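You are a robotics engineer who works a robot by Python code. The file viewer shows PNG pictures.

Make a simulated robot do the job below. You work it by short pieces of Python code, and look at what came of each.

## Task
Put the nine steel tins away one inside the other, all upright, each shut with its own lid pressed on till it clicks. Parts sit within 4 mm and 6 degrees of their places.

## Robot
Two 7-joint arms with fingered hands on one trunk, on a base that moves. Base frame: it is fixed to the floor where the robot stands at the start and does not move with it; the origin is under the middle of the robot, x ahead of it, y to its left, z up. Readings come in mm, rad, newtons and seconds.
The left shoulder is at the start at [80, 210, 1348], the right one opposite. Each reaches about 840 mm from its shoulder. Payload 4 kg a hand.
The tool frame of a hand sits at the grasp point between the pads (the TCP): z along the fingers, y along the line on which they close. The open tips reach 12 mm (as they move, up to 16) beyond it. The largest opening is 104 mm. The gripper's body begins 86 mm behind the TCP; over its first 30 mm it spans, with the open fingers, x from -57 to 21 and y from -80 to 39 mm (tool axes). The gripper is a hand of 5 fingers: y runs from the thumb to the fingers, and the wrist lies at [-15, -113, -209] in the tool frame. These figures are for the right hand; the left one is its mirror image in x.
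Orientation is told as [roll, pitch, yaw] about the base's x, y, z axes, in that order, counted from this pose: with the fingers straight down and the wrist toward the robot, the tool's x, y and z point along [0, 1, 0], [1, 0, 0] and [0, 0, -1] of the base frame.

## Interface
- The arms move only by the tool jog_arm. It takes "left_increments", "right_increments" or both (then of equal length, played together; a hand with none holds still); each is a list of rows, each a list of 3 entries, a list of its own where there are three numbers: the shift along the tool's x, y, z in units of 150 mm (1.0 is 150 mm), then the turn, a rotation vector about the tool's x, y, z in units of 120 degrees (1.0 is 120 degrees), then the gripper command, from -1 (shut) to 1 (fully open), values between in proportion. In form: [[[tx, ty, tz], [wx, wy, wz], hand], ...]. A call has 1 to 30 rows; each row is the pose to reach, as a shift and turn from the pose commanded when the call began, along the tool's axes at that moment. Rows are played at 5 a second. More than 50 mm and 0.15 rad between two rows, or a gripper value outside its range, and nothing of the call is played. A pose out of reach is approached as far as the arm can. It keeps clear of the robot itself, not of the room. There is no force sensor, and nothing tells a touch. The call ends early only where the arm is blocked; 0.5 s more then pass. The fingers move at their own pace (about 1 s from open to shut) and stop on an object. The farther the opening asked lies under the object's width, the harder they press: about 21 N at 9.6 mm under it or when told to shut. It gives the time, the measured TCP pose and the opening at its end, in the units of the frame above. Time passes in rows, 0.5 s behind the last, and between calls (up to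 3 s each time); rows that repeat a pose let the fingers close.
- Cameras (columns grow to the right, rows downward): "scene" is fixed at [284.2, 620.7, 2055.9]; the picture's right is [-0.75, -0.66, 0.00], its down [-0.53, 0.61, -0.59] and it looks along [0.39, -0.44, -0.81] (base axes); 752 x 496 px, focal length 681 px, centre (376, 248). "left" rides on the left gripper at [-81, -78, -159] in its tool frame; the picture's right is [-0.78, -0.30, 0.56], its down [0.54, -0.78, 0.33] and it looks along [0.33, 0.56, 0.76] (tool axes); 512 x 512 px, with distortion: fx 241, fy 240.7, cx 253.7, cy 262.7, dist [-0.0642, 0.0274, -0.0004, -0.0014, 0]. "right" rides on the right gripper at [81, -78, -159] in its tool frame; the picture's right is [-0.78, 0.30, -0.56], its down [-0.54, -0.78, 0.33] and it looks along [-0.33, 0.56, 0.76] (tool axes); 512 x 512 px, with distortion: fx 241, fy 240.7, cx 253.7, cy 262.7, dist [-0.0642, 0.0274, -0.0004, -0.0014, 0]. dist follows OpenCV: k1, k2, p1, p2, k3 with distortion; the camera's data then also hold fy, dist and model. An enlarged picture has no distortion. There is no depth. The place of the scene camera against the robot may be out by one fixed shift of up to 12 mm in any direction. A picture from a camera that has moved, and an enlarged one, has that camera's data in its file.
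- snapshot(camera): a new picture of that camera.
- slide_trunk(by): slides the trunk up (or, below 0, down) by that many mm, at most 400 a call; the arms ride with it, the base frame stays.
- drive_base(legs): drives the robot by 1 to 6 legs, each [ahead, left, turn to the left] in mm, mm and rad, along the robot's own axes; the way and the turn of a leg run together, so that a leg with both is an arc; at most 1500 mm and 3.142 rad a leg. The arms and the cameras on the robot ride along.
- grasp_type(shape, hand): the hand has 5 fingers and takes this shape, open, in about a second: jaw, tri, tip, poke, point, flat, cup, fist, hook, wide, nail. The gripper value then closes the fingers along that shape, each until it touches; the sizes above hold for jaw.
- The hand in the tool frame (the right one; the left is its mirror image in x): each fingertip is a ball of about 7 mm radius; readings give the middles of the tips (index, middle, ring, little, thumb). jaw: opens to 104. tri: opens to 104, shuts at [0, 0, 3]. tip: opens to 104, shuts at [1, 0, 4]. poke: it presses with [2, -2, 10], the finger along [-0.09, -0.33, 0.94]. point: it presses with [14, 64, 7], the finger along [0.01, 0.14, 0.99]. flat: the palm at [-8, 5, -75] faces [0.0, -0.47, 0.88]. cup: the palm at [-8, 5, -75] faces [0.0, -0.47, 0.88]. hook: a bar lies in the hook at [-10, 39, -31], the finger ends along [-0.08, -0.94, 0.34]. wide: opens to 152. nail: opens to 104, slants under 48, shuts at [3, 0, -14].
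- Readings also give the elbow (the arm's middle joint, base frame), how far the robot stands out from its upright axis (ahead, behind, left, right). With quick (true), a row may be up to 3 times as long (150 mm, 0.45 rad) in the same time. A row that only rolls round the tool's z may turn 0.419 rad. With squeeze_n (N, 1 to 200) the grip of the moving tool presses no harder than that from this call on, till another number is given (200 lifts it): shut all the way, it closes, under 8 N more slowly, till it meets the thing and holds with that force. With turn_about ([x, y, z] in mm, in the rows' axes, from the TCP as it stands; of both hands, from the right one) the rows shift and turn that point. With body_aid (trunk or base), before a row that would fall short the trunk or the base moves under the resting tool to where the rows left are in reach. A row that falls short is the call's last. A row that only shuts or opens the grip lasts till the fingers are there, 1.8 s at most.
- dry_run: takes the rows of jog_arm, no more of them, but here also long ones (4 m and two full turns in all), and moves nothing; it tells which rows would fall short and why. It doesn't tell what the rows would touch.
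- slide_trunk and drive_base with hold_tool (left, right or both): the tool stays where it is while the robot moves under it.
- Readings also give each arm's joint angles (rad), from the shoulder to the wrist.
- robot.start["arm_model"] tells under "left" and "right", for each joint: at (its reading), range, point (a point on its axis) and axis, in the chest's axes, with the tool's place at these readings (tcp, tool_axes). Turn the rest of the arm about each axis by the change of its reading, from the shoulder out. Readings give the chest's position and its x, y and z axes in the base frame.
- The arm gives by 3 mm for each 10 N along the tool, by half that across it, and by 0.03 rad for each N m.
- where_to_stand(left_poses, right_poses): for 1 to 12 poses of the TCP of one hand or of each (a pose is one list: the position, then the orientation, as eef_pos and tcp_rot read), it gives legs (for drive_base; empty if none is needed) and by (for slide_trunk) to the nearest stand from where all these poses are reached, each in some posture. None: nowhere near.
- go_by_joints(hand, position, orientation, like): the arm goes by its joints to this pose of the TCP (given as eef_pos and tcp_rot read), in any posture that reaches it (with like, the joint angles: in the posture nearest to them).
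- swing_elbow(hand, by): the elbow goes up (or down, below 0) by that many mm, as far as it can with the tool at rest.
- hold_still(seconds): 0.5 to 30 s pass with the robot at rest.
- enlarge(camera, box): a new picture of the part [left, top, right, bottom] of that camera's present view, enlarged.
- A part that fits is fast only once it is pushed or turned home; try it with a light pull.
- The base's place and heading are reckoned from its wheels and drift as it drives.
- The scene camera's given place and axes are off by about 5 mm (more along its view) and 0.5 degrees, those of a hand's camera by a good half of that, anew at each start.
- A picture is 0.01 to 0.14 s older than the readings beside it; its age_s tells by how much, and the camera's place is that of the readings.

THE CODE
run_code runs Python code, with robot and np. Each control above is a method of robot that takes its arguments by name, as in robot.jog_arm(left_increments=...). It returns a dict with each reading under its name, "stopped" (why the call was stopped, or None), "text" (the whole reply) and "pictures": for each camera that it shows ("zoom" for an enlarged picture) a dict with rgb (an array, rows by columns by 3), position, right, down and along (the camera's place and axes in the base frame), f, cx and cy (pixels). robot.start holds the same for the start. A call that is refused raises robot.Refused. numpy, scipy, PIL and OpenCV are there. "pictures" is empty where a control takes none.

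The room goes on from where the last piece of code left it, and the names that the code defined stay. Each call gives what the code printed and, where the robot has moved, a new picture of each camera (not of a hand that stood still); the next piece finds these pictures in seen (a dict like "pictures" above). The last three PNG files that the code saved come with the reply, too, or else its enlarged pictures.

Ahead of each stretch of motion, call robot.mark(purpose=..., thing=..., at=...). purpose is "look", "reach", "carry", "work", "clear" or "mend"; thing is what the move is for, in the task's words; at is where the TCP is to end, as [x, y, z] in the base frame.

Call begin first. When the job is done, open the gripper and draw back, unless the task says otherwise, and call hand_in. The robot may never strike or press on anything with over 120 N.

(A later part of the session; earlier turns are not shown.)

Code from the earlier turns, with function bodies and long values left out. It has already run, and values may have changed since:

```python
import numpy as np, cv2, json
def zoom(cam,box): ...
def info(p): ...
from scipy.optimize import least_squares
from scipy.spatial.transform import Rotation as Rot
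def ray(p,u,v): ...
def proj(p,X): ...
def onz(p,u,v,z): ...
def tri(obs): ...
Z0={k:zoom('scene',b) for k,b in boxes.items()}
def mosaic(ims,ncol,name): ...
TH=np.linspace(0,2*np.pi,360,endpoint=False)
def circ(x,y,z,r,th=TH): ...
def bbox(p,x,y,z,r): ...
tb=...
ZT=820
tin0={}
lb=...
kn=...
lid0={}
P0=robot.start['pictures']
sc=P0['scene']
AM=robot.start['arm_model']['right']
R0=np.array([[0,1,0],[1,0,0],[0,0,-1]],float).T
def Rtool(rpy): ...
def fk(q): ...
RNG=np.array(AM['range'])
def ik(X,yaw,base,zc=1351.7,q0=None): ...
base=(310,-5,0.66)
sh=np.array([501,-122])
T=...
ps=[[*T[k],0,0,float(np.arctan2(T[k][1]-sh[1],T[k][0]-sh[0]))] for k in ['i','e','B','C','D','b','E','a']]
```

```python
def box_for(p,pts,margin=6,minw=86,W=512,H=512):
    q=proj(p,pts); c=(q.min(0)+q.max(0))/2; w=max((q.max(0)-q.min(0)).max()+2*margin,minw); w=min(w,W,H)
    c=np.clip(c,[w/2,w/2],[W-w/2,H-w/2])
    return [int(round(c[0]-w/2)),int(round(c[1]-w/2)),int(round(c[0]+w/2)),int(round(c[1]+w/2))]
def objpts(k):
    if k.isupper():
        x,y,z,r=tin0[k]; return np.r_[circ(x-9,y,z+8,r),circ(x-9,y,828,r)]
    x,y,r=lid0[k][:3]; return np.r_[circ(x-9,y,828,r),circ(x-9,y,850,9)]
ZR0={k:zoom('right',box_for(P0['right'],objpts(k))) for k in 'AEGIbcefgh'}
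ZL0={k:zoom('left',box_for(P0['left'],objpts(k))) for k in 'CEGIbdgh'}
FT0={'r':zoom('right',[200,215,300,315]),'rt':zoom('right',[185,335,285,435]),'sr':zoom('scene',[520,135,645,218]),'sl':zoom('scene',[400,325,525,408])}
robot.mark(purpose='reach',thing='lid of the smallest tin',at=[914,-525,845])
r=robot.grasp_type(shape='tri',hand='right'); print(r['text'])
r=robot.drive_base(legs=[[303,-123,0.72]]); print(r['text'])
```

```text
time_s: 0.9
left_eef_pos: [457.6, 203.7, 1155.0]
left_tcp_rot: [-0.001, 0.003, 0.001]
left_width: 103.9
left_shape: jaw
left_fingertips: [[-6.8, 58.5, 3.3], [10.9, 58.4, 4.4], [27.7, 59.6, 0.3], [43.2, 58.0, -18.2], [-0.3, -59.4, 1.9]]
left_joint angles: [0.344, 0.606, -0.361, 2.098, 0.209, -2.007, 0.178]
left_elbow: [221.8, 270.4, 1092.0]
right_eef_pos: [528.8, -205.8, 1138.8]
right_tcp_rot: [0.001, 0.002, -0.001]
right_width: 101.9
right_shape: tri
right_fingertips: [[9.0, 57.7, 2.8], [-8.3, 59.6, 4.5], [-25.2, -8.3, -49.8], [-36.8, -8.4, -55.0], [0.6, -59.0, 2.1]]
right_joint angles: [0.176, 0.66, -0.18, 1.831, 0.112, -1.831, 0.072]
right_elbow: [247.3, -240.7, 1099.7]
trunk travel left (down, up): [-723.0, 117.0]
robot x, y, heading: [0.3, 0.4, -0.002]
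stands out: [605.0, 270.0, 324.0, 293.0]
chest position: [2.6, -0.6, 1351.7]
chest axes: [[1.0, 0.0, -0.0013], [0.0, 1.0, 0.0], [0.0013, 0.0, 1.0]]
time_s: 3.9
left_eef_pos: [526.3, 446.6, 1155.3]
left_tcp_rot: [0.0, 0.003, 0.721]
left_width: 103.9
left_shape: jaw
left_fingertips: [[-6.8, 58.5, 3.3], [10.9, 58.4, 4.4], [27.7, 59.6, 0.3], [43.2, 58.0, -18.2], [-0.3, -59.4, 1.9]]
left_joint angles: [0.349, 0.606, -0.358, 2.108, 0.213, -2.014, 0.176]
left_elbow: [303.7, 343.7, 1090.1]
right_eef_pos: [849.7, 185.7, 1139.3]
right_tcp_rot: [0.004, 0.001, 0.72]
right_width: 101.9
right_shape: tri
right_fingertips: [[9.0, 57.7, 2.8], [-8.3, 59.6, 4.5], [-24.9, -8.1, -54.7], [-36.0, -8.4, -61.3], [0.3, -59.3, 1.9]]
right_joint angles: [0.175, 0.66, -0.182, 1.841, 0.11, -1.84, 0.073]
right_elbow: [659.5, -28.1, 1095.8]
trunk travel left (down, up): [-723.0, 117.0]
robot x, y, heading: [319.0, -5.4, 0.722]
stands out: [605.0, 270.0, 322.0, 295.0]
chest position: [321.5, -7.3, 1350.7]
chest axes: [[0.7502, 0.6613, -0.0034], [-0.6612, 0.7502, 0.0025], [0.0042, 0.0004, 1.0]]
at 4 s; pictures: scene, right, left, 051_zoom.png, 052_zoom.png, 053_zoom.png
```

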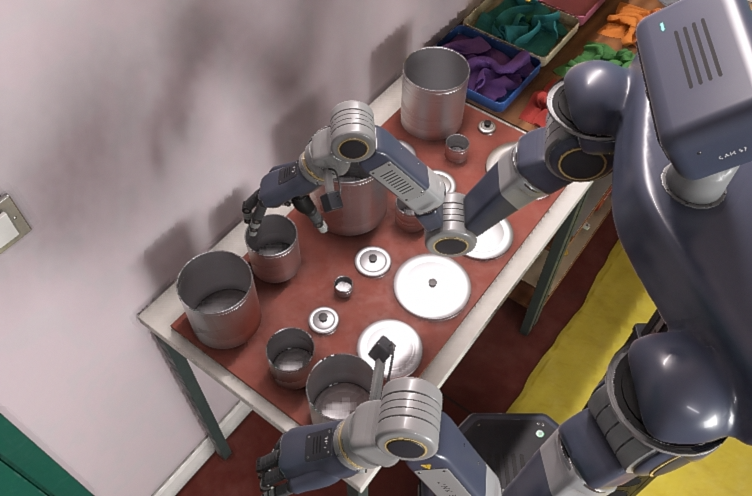

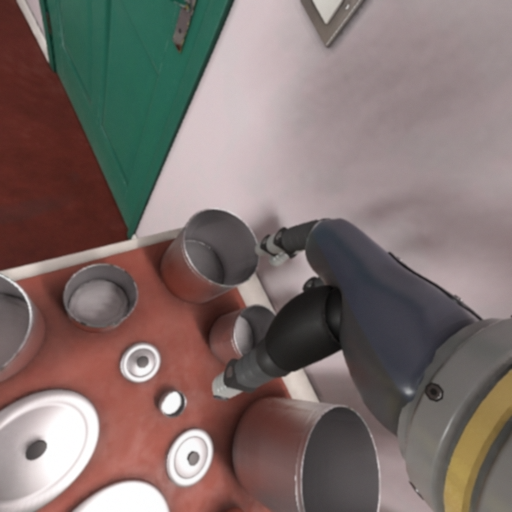

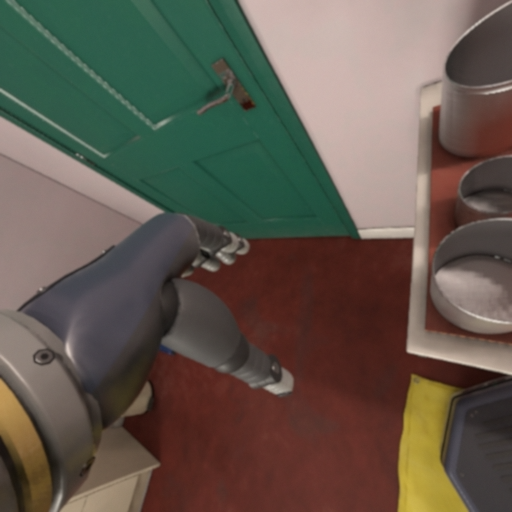

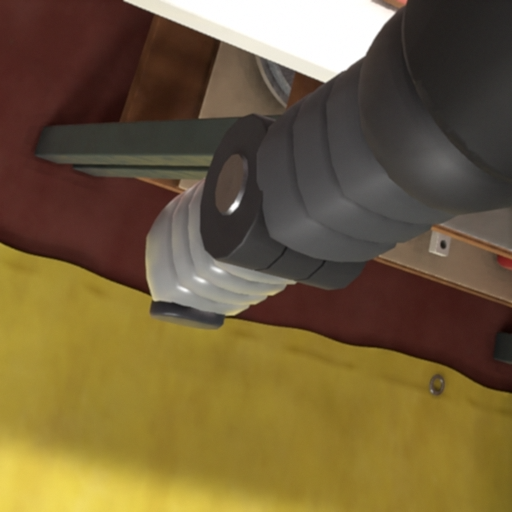

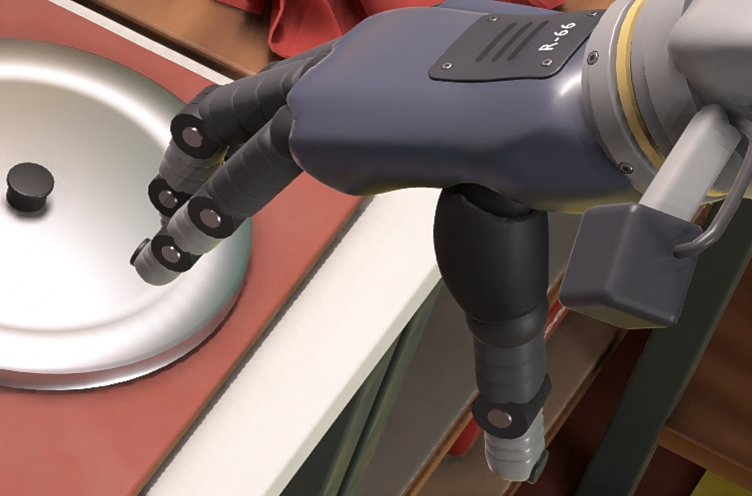

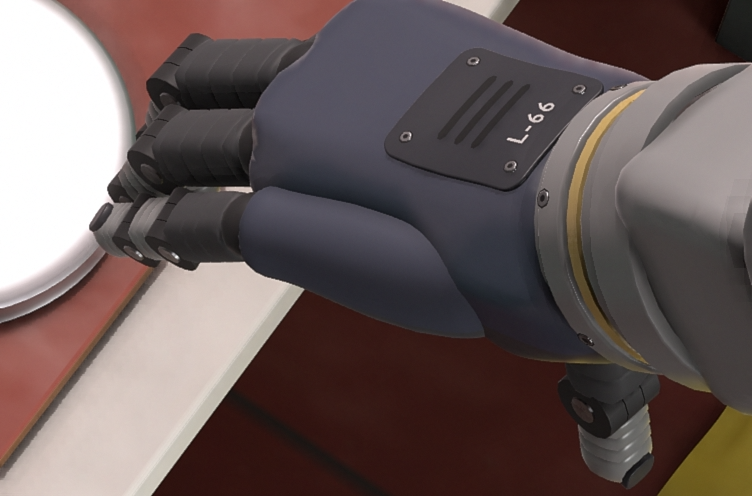

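```python
pr=seen['right']; info(pr)
ZR1={k:zoom('right',box_for(pr,objpts(k))) for k in 'ACFIdgh'}
FT1={'r':zoom('right',[220,200,320,300]),'sr':zoom('scene',[225,160,350,250])}
mosaic([ZR1[k]['rgb'] for k in 'ACFIdgh']+[FT1['r']['rgb'],FT1['sr']['rgb'][:,100:612]],3,'m1.png')
mosaic([ZR0[k]['rgb'] for k in 'AEGIbcefg'],3,'m2.png')
mosaic([ZL0[k]['rgb'] for k in 'CEGIbdgh'],3,'m3.png')
```

```text
{'position': array([ 737.5,  195.1, 1299.5]), 'right': array([ 0.7359, -0.3871,  0.5556]), 'down': array([-0.2306, -0.9147, -0.3318]), 'along': array([ 0.6366,  0.116 , -0.7624]), 'f': 241.0, 'cx': 253.7, 'cy': 262.7, 'fy': 240.7, 'dist': array([-0.0642,  0.0274, -0.0004, -0.0014,  0.    ]), 'model': 'radial', 'age_s': 0.124, 'rgb': (512, 512, 3)}
at 4 s; pictures: m1.png, m2.png, m3.png
```

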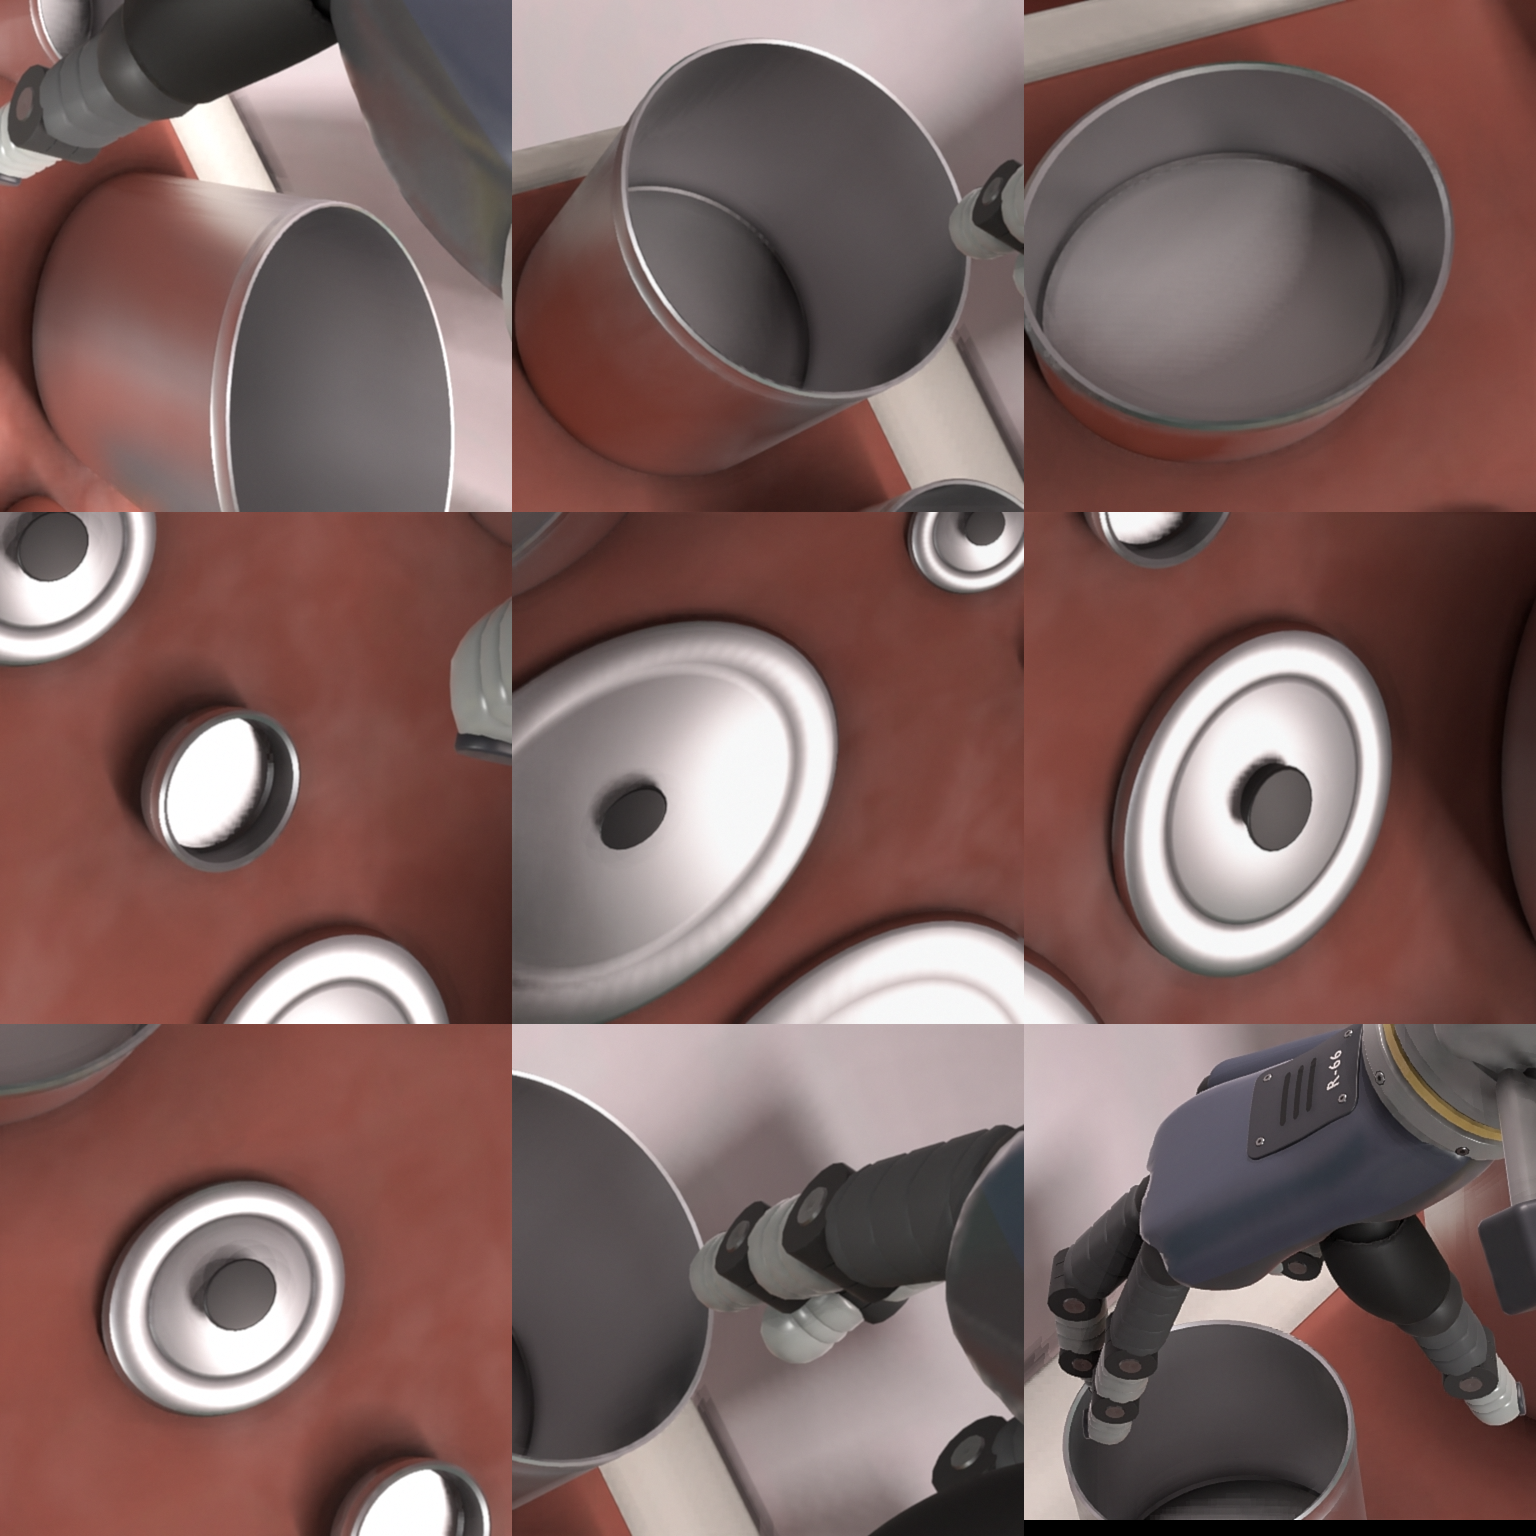

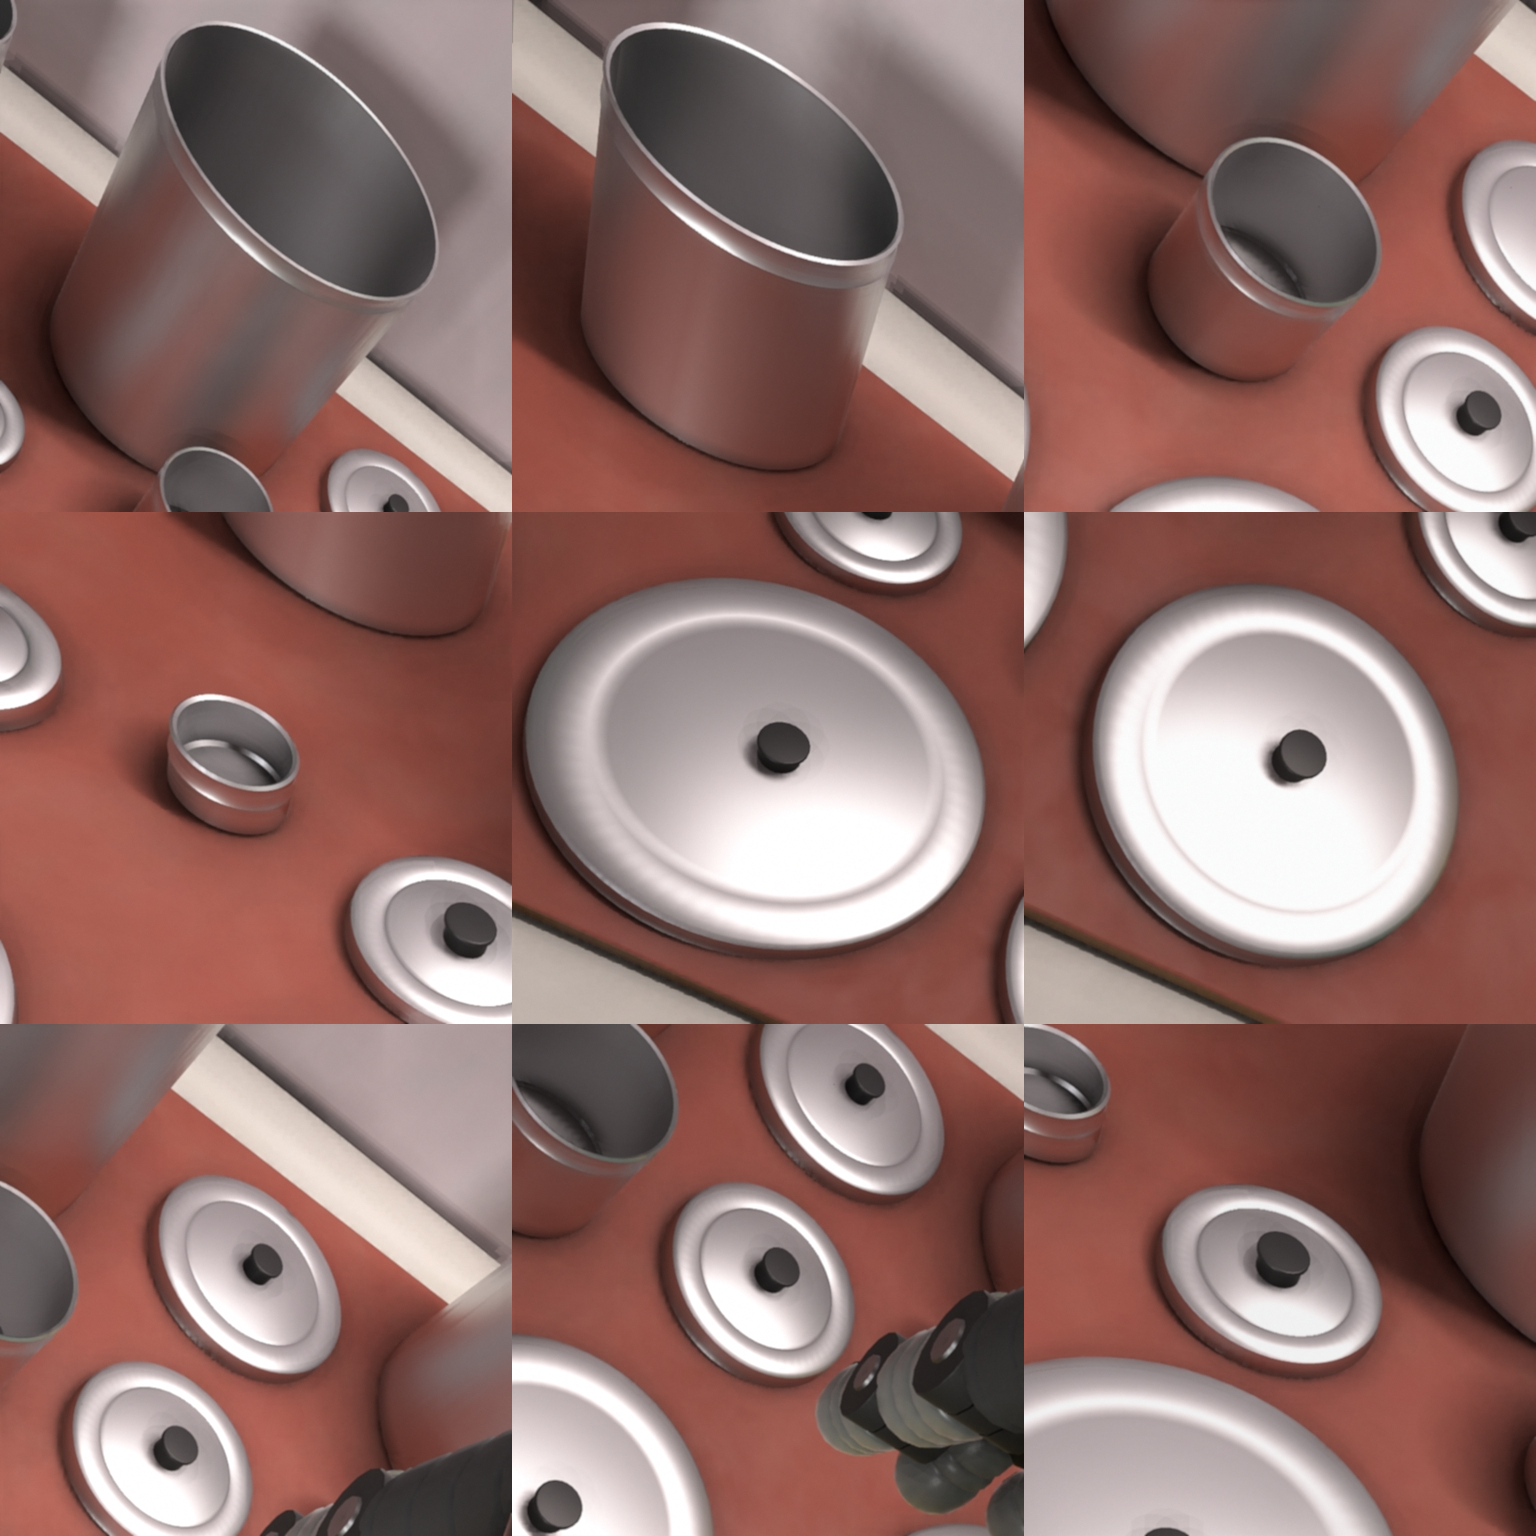

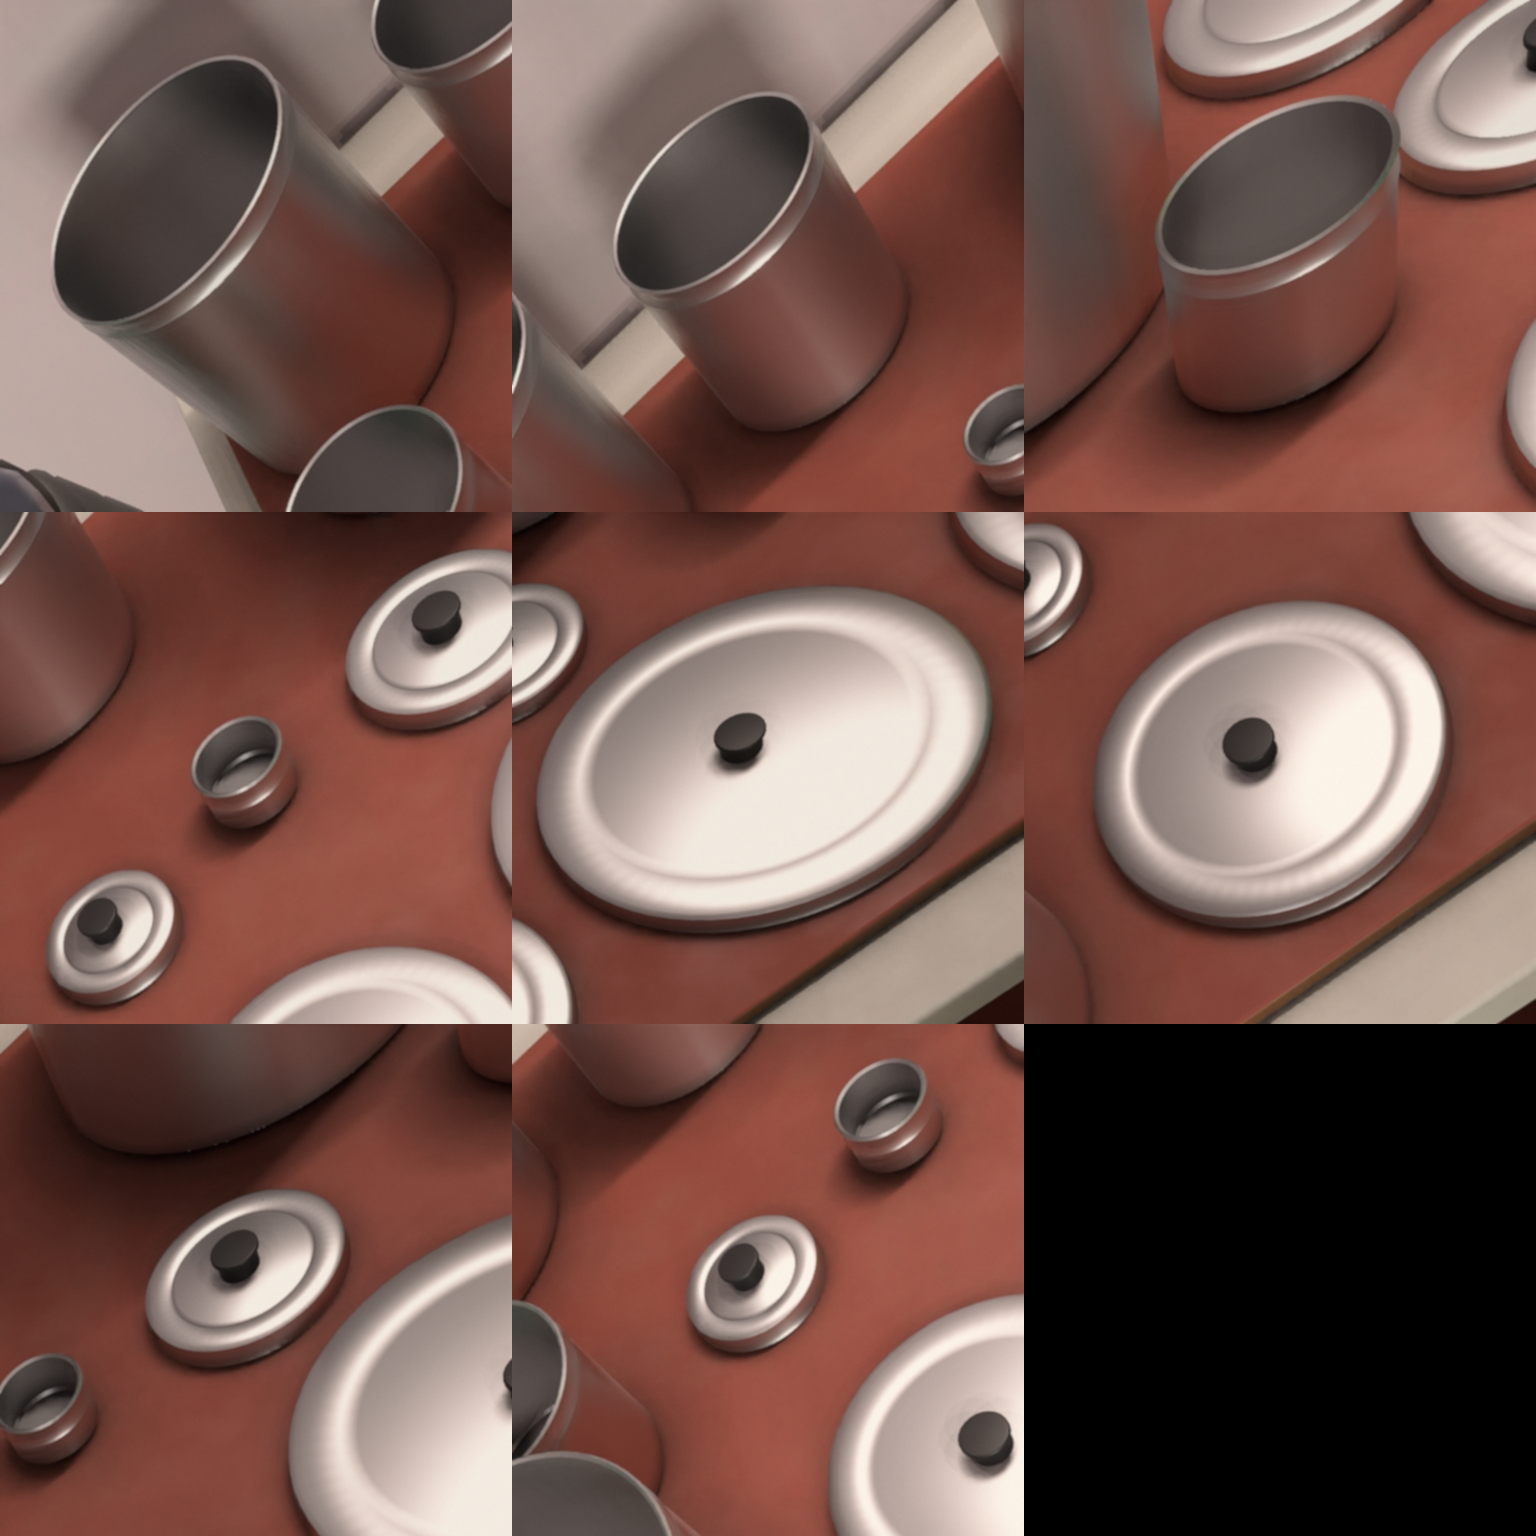

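```python
from scipy.ndimage import map_coordinates, gaussian_filter
def gray(p,s=1.0): 
    return gaussian_filter(np.log(p['rgb'][:,:,1].astype(float)+25),s)
def samp(g,q): return map_coordinates(g,[q[...,1],q[...,0]],order=1,mode='nearest')
PXO=0.5  # picture coordinate = array index + PXO (tested below)
def curve(p,c,th):
    q=proj(p,circ(*c,th)); q2=proj(p,circ(*c,th+1e-3)); t=q2-q; t/=np.linalg.norm(t,axis=1)[:,None]
    n=np.c_[t[:,1],-t[:,0]]; cc=proj(p,[c[:3]])[0]
    if np.mean(np.sum(n*(q-cc),1))<0: n=-n
    return q,n
def inimg(p,q,m=3):
    h,w=p['rgb'].shape[:2]; return (q[...,0]>m)&(q[...,0]<w-m)&(q[...,1]>m)&(q[...,1]<h-m)
def coarse(p,c,th,W=40,pol=1,scales=(0.97,0.985,1,1.015,1.03),g=None):
    if g is None: g=gray(p,1.5)
    best=(-1e9,)
    sx=np.arange(-W,W+1,1.5); SX,SY=np.meshgrid(sx,sx); Sh=np.c_[SX.ravel(),SY.ravel()]
    for s in scales:
        q,n=curve(p,(c[0],c[1],c[2],c[3]*s),th)
        Q=q[None]+Sh[:,None]-PXO
        sc_=(np.clip(pol*(samp(g,Q+1.5*n)-samp(g,Q-1.5*n)),-0.25,0.25)*inimg(p,Q)).sum(1)
        j=sc_.argmax()
        if sc_[j]>best[0]: best=(sc_[j],q+Sh[j],n)
    return best[1],best[2]
def edges(p,q,n,w=3,pol=1,thr=0.03,g=None):
    if g is None: g=gaussian_filter(p['rgb'][:,:,1].astype(float),1.0)
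    s=np.arange(-w,w+.01,0.25); Q=q[:,None]+s[None,:,None]*n[:,None]-PXO
    a=samp(g,Q+0.75*n[:,None]);b=samp(g,Q-0.75*n[:,None])
    d=pol*(a-b); j=d.argmax(1); i=np.arange(len(q))
    ok=(j>0)&(j<len(s)-1)&(d[i,j]/(np.abs(a+b)[i,j]/2+25)>thr)&inimg(p,q)
    return (q+s[j][:,None]*n)[ok]
def cres(p,pts,c):
    x=(pts[:,0]-p['cx'])/p['f'];y=(pts[:,1]-p['cy'])/p['f']
    D=x[:,None]*p['right']+y[:,None]*p['down']+p['along']
    X=p['position']+D*((c[2]-p['position'][2])/D[:,2])[:,None]
    th=np.arctan2(X[:,1]-c[1],X[:,0]-c[0]); q,n=curve(p,c,th)
    return np.sum((pts-q)*n,1)
def extract(p,c,kind,W=40,pol=1,half=95,mask=None):
    th=np.linspace(0,2*np.pi,120,endpoint=False)
    if kind=='knob':
        a0=np.arctan2(c[1]-p['position'][1],c[0]-p['position'][0]); th=a0+np.radians(np.linspace(-half,half,50))
    if mask is not None: th=th[mask(th)]
    q,n=coarse(p,c,th,W,pol)
    pts=edges(p,q,n,4,pol); c=np.array(c,float)
    for it in range(3):
        s=least_squares(lambda v:cres(p,pts,(v[0],v[1],c[2],v[2])),[c[0],c[1],c[3]],loss='soft_l1',f_scale=0.6)
        c=np.array([s.x[0],s.x[1],c[2],s.x[2]]); q,n=curve(p,c,th); pts=edges(p,q,n,3,pol)
    e=cres(p,pts,c); return pts[np.abs(e)<2.2],c
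def overlay(p,ptsl,cols=((0,255,0),(255,0,255),(0,255,255),(255,255,0))):
    im=p['rgb'].copy()
    for pts,col in zip(ptsl,cols):
        for u,v in pts:
            if 0<=u<im.shape[1] and 0<=v<im.shape[0]: cv2.circle(im,(int(u),int(v)),1,col,-1)
    return im
OBS=[]
def guess(k,hand):
    if k.isupper(): x,y,z,r=tin0[k]; c=[x,y,z,r-2]
    else: v=lid0[k]; c=[v[0],v[1],v[3],9.5]
    if hand: c[0]-=10;c[2]+=9
    return c
ims=[]
for cam,stand,view,ZZ in (('scene',0,'s',Z0),('right',0,'r0',ZR0),('left',0,'l0',ZL0),('right',1,'r1',ZR1)):
    for k,p in ZZ.items():
        pts,c=extract(p,guess(k,cam!='scene'),'rim' if k.isupper() else 'knob',W=45 if cam!='scene' else 8)
        OBS.append(dict(p=p,cam=cam,stand=stand,view=view,k=k,pts=pts))
        print(view,k,len(pts),c.round(1),np.std(cres(p,pts,c)).round(2))
        im=overlay(p,[pts]); im=im[:,120:632] if cam=='scene' else im
        ims.append(cv2.resize(im,(340,340),interpolation=cv2.INTER_AREA))
mosaic(ims[:18],5,'m1.png');mosaic(ims[18:],5,'m2.png')
```

```text
s A 119 [1004.7 -105.4 1002.    87.5] 0.5
s B 120 [1044.9 -463.   981.3   78.8] 0.56
s C 120 [990.  287.7 962.1  70.3] 0.73
s D 94 [666.4 277.6 939.6  61.7] 0.92
s E 120 [1016.6  120.9  922.    53. ] 0.74
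s F 90 [804.1 275.1 902.3  44. ] 0.26
s G 105 [ 870.2 -167.6  883.2   35.5] 0.57
s H 119 [ 916.7 -398.6  864.    26.9] 0.39
s I 94 [856.   75.8 843.8  18.3] 0.76
s a 50 [ 761.5 -465.4  841.2    9.4] 0.18
s b 50 [717.8 -54.  842.    9.4] 0.11
s c 50 [ 725.7 -238.6  841.8    9.4] 0.15
s d 50 [688.3 119.9 842.6   9.4] 0.16
s e 50 [1027.9 -287.4  841.7    9.3] 0.22
s f 50 [ 889.8 -282.9  841.6    9.5] 0.14
s g 50 [854.6 -17.1 842.6   9.5] 0.11
s h 50 [833.1 161.4 842.4   9.5] 0.14
s i 49 [ 914.4 -525.3  841.8    9.5] 0.29
r0 A 120 [ 986.8  -99.1 1011.    86.6] 0.31
r0 E 120 [999.8 127.2 931.   52.5] 0.34
r0 G 120 [ 853.2 -162.1  892.2   35.3] 0.33
r0 I 120 [839.3  79.9 852.8  18.1] 0.5
r0 b 50 [701.5 -51.4 851.    9.4] 0.11
r0 c 50 [ 709.4 -234.6  850.8    9.4] 0.13
numpy/_core/fromnumeric.py:3860: RuntimeWarning: Mean of empty slice.
  return _methods._mean(a, axis=axis, dtype=dtype,
numpy/_core/_methods.py:144: RuntimeWarning: invalid value encountered in scalar divide
  ret = ret.dtype.type(ret / rcount)
numpy/_core/_methods.py:222: RuntimeWarning: Degrees of freedom <= 0 for slice
  ret = _var(a, axis=axis, dtype=dtype, out=out, ddof=ddof,
numpy/_core/_methods.py:180: RuntimeWarning: invalid value encountered in divide
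  arrmean = um.true_divide(arrmean, div, out=arrmean,
numpy/_core/_methods.py:214: RuntimeWarning: invalid value encountered in scalar divide
  ret = ret.dtype.type(ret / rcount)
r0 e 0 [ 83540.1 -19752.8    850.7  84791.8] nan
r0 f 0 [ 95100.2 -30381.9    850.6  98914.1] nan
r0 g 50 [836.8 -14.  851.6   9.4] 0.12
r0 h 42 [816.1 163.6 851.4   9.3] 0.63
l0 C 120 [979.9 291.4 971.1  69.8] 0.33
l0 E 120 [1007.6  125.   931.    52.6] 0.26
l0 G 120 [ 862.4 -165.7  892.2   35.4] 0.3
l0 I 111 [846.   77.6 852.8  18.1] 0.23
l0 b 50 [708.2 -53.6 851.    9.4] 0.13
l0 d 50 [677.6 119.7 851.6   9.4] 0.12
l0 g 50 [844.1 -15.5 851.6   9.4] 0.13
l0 h 43 [823.8 162.6 851.4   8.8] 1.0
r1 A 79 [ 981.9 -101.5 1011.    86.3] 0.23
r1 C 114 [967.5 288.  971.1  69.7] 0.65
r1 F 97 [783.4 275.3 911.3  43.8] 0.19
r1 I 90 [834.5  77.1 852.8  18.3] 0.82
r1 d 49 [669.7 119.2 851.6   9.1] 0.3
r1 g 0 [  61262.6 -108169.      851.6  123884.1] nan
r1 h 50 [812.5 161.3 851.4   9.5] 0.16
at 4 s; pictures: m1.png, m2.png
```

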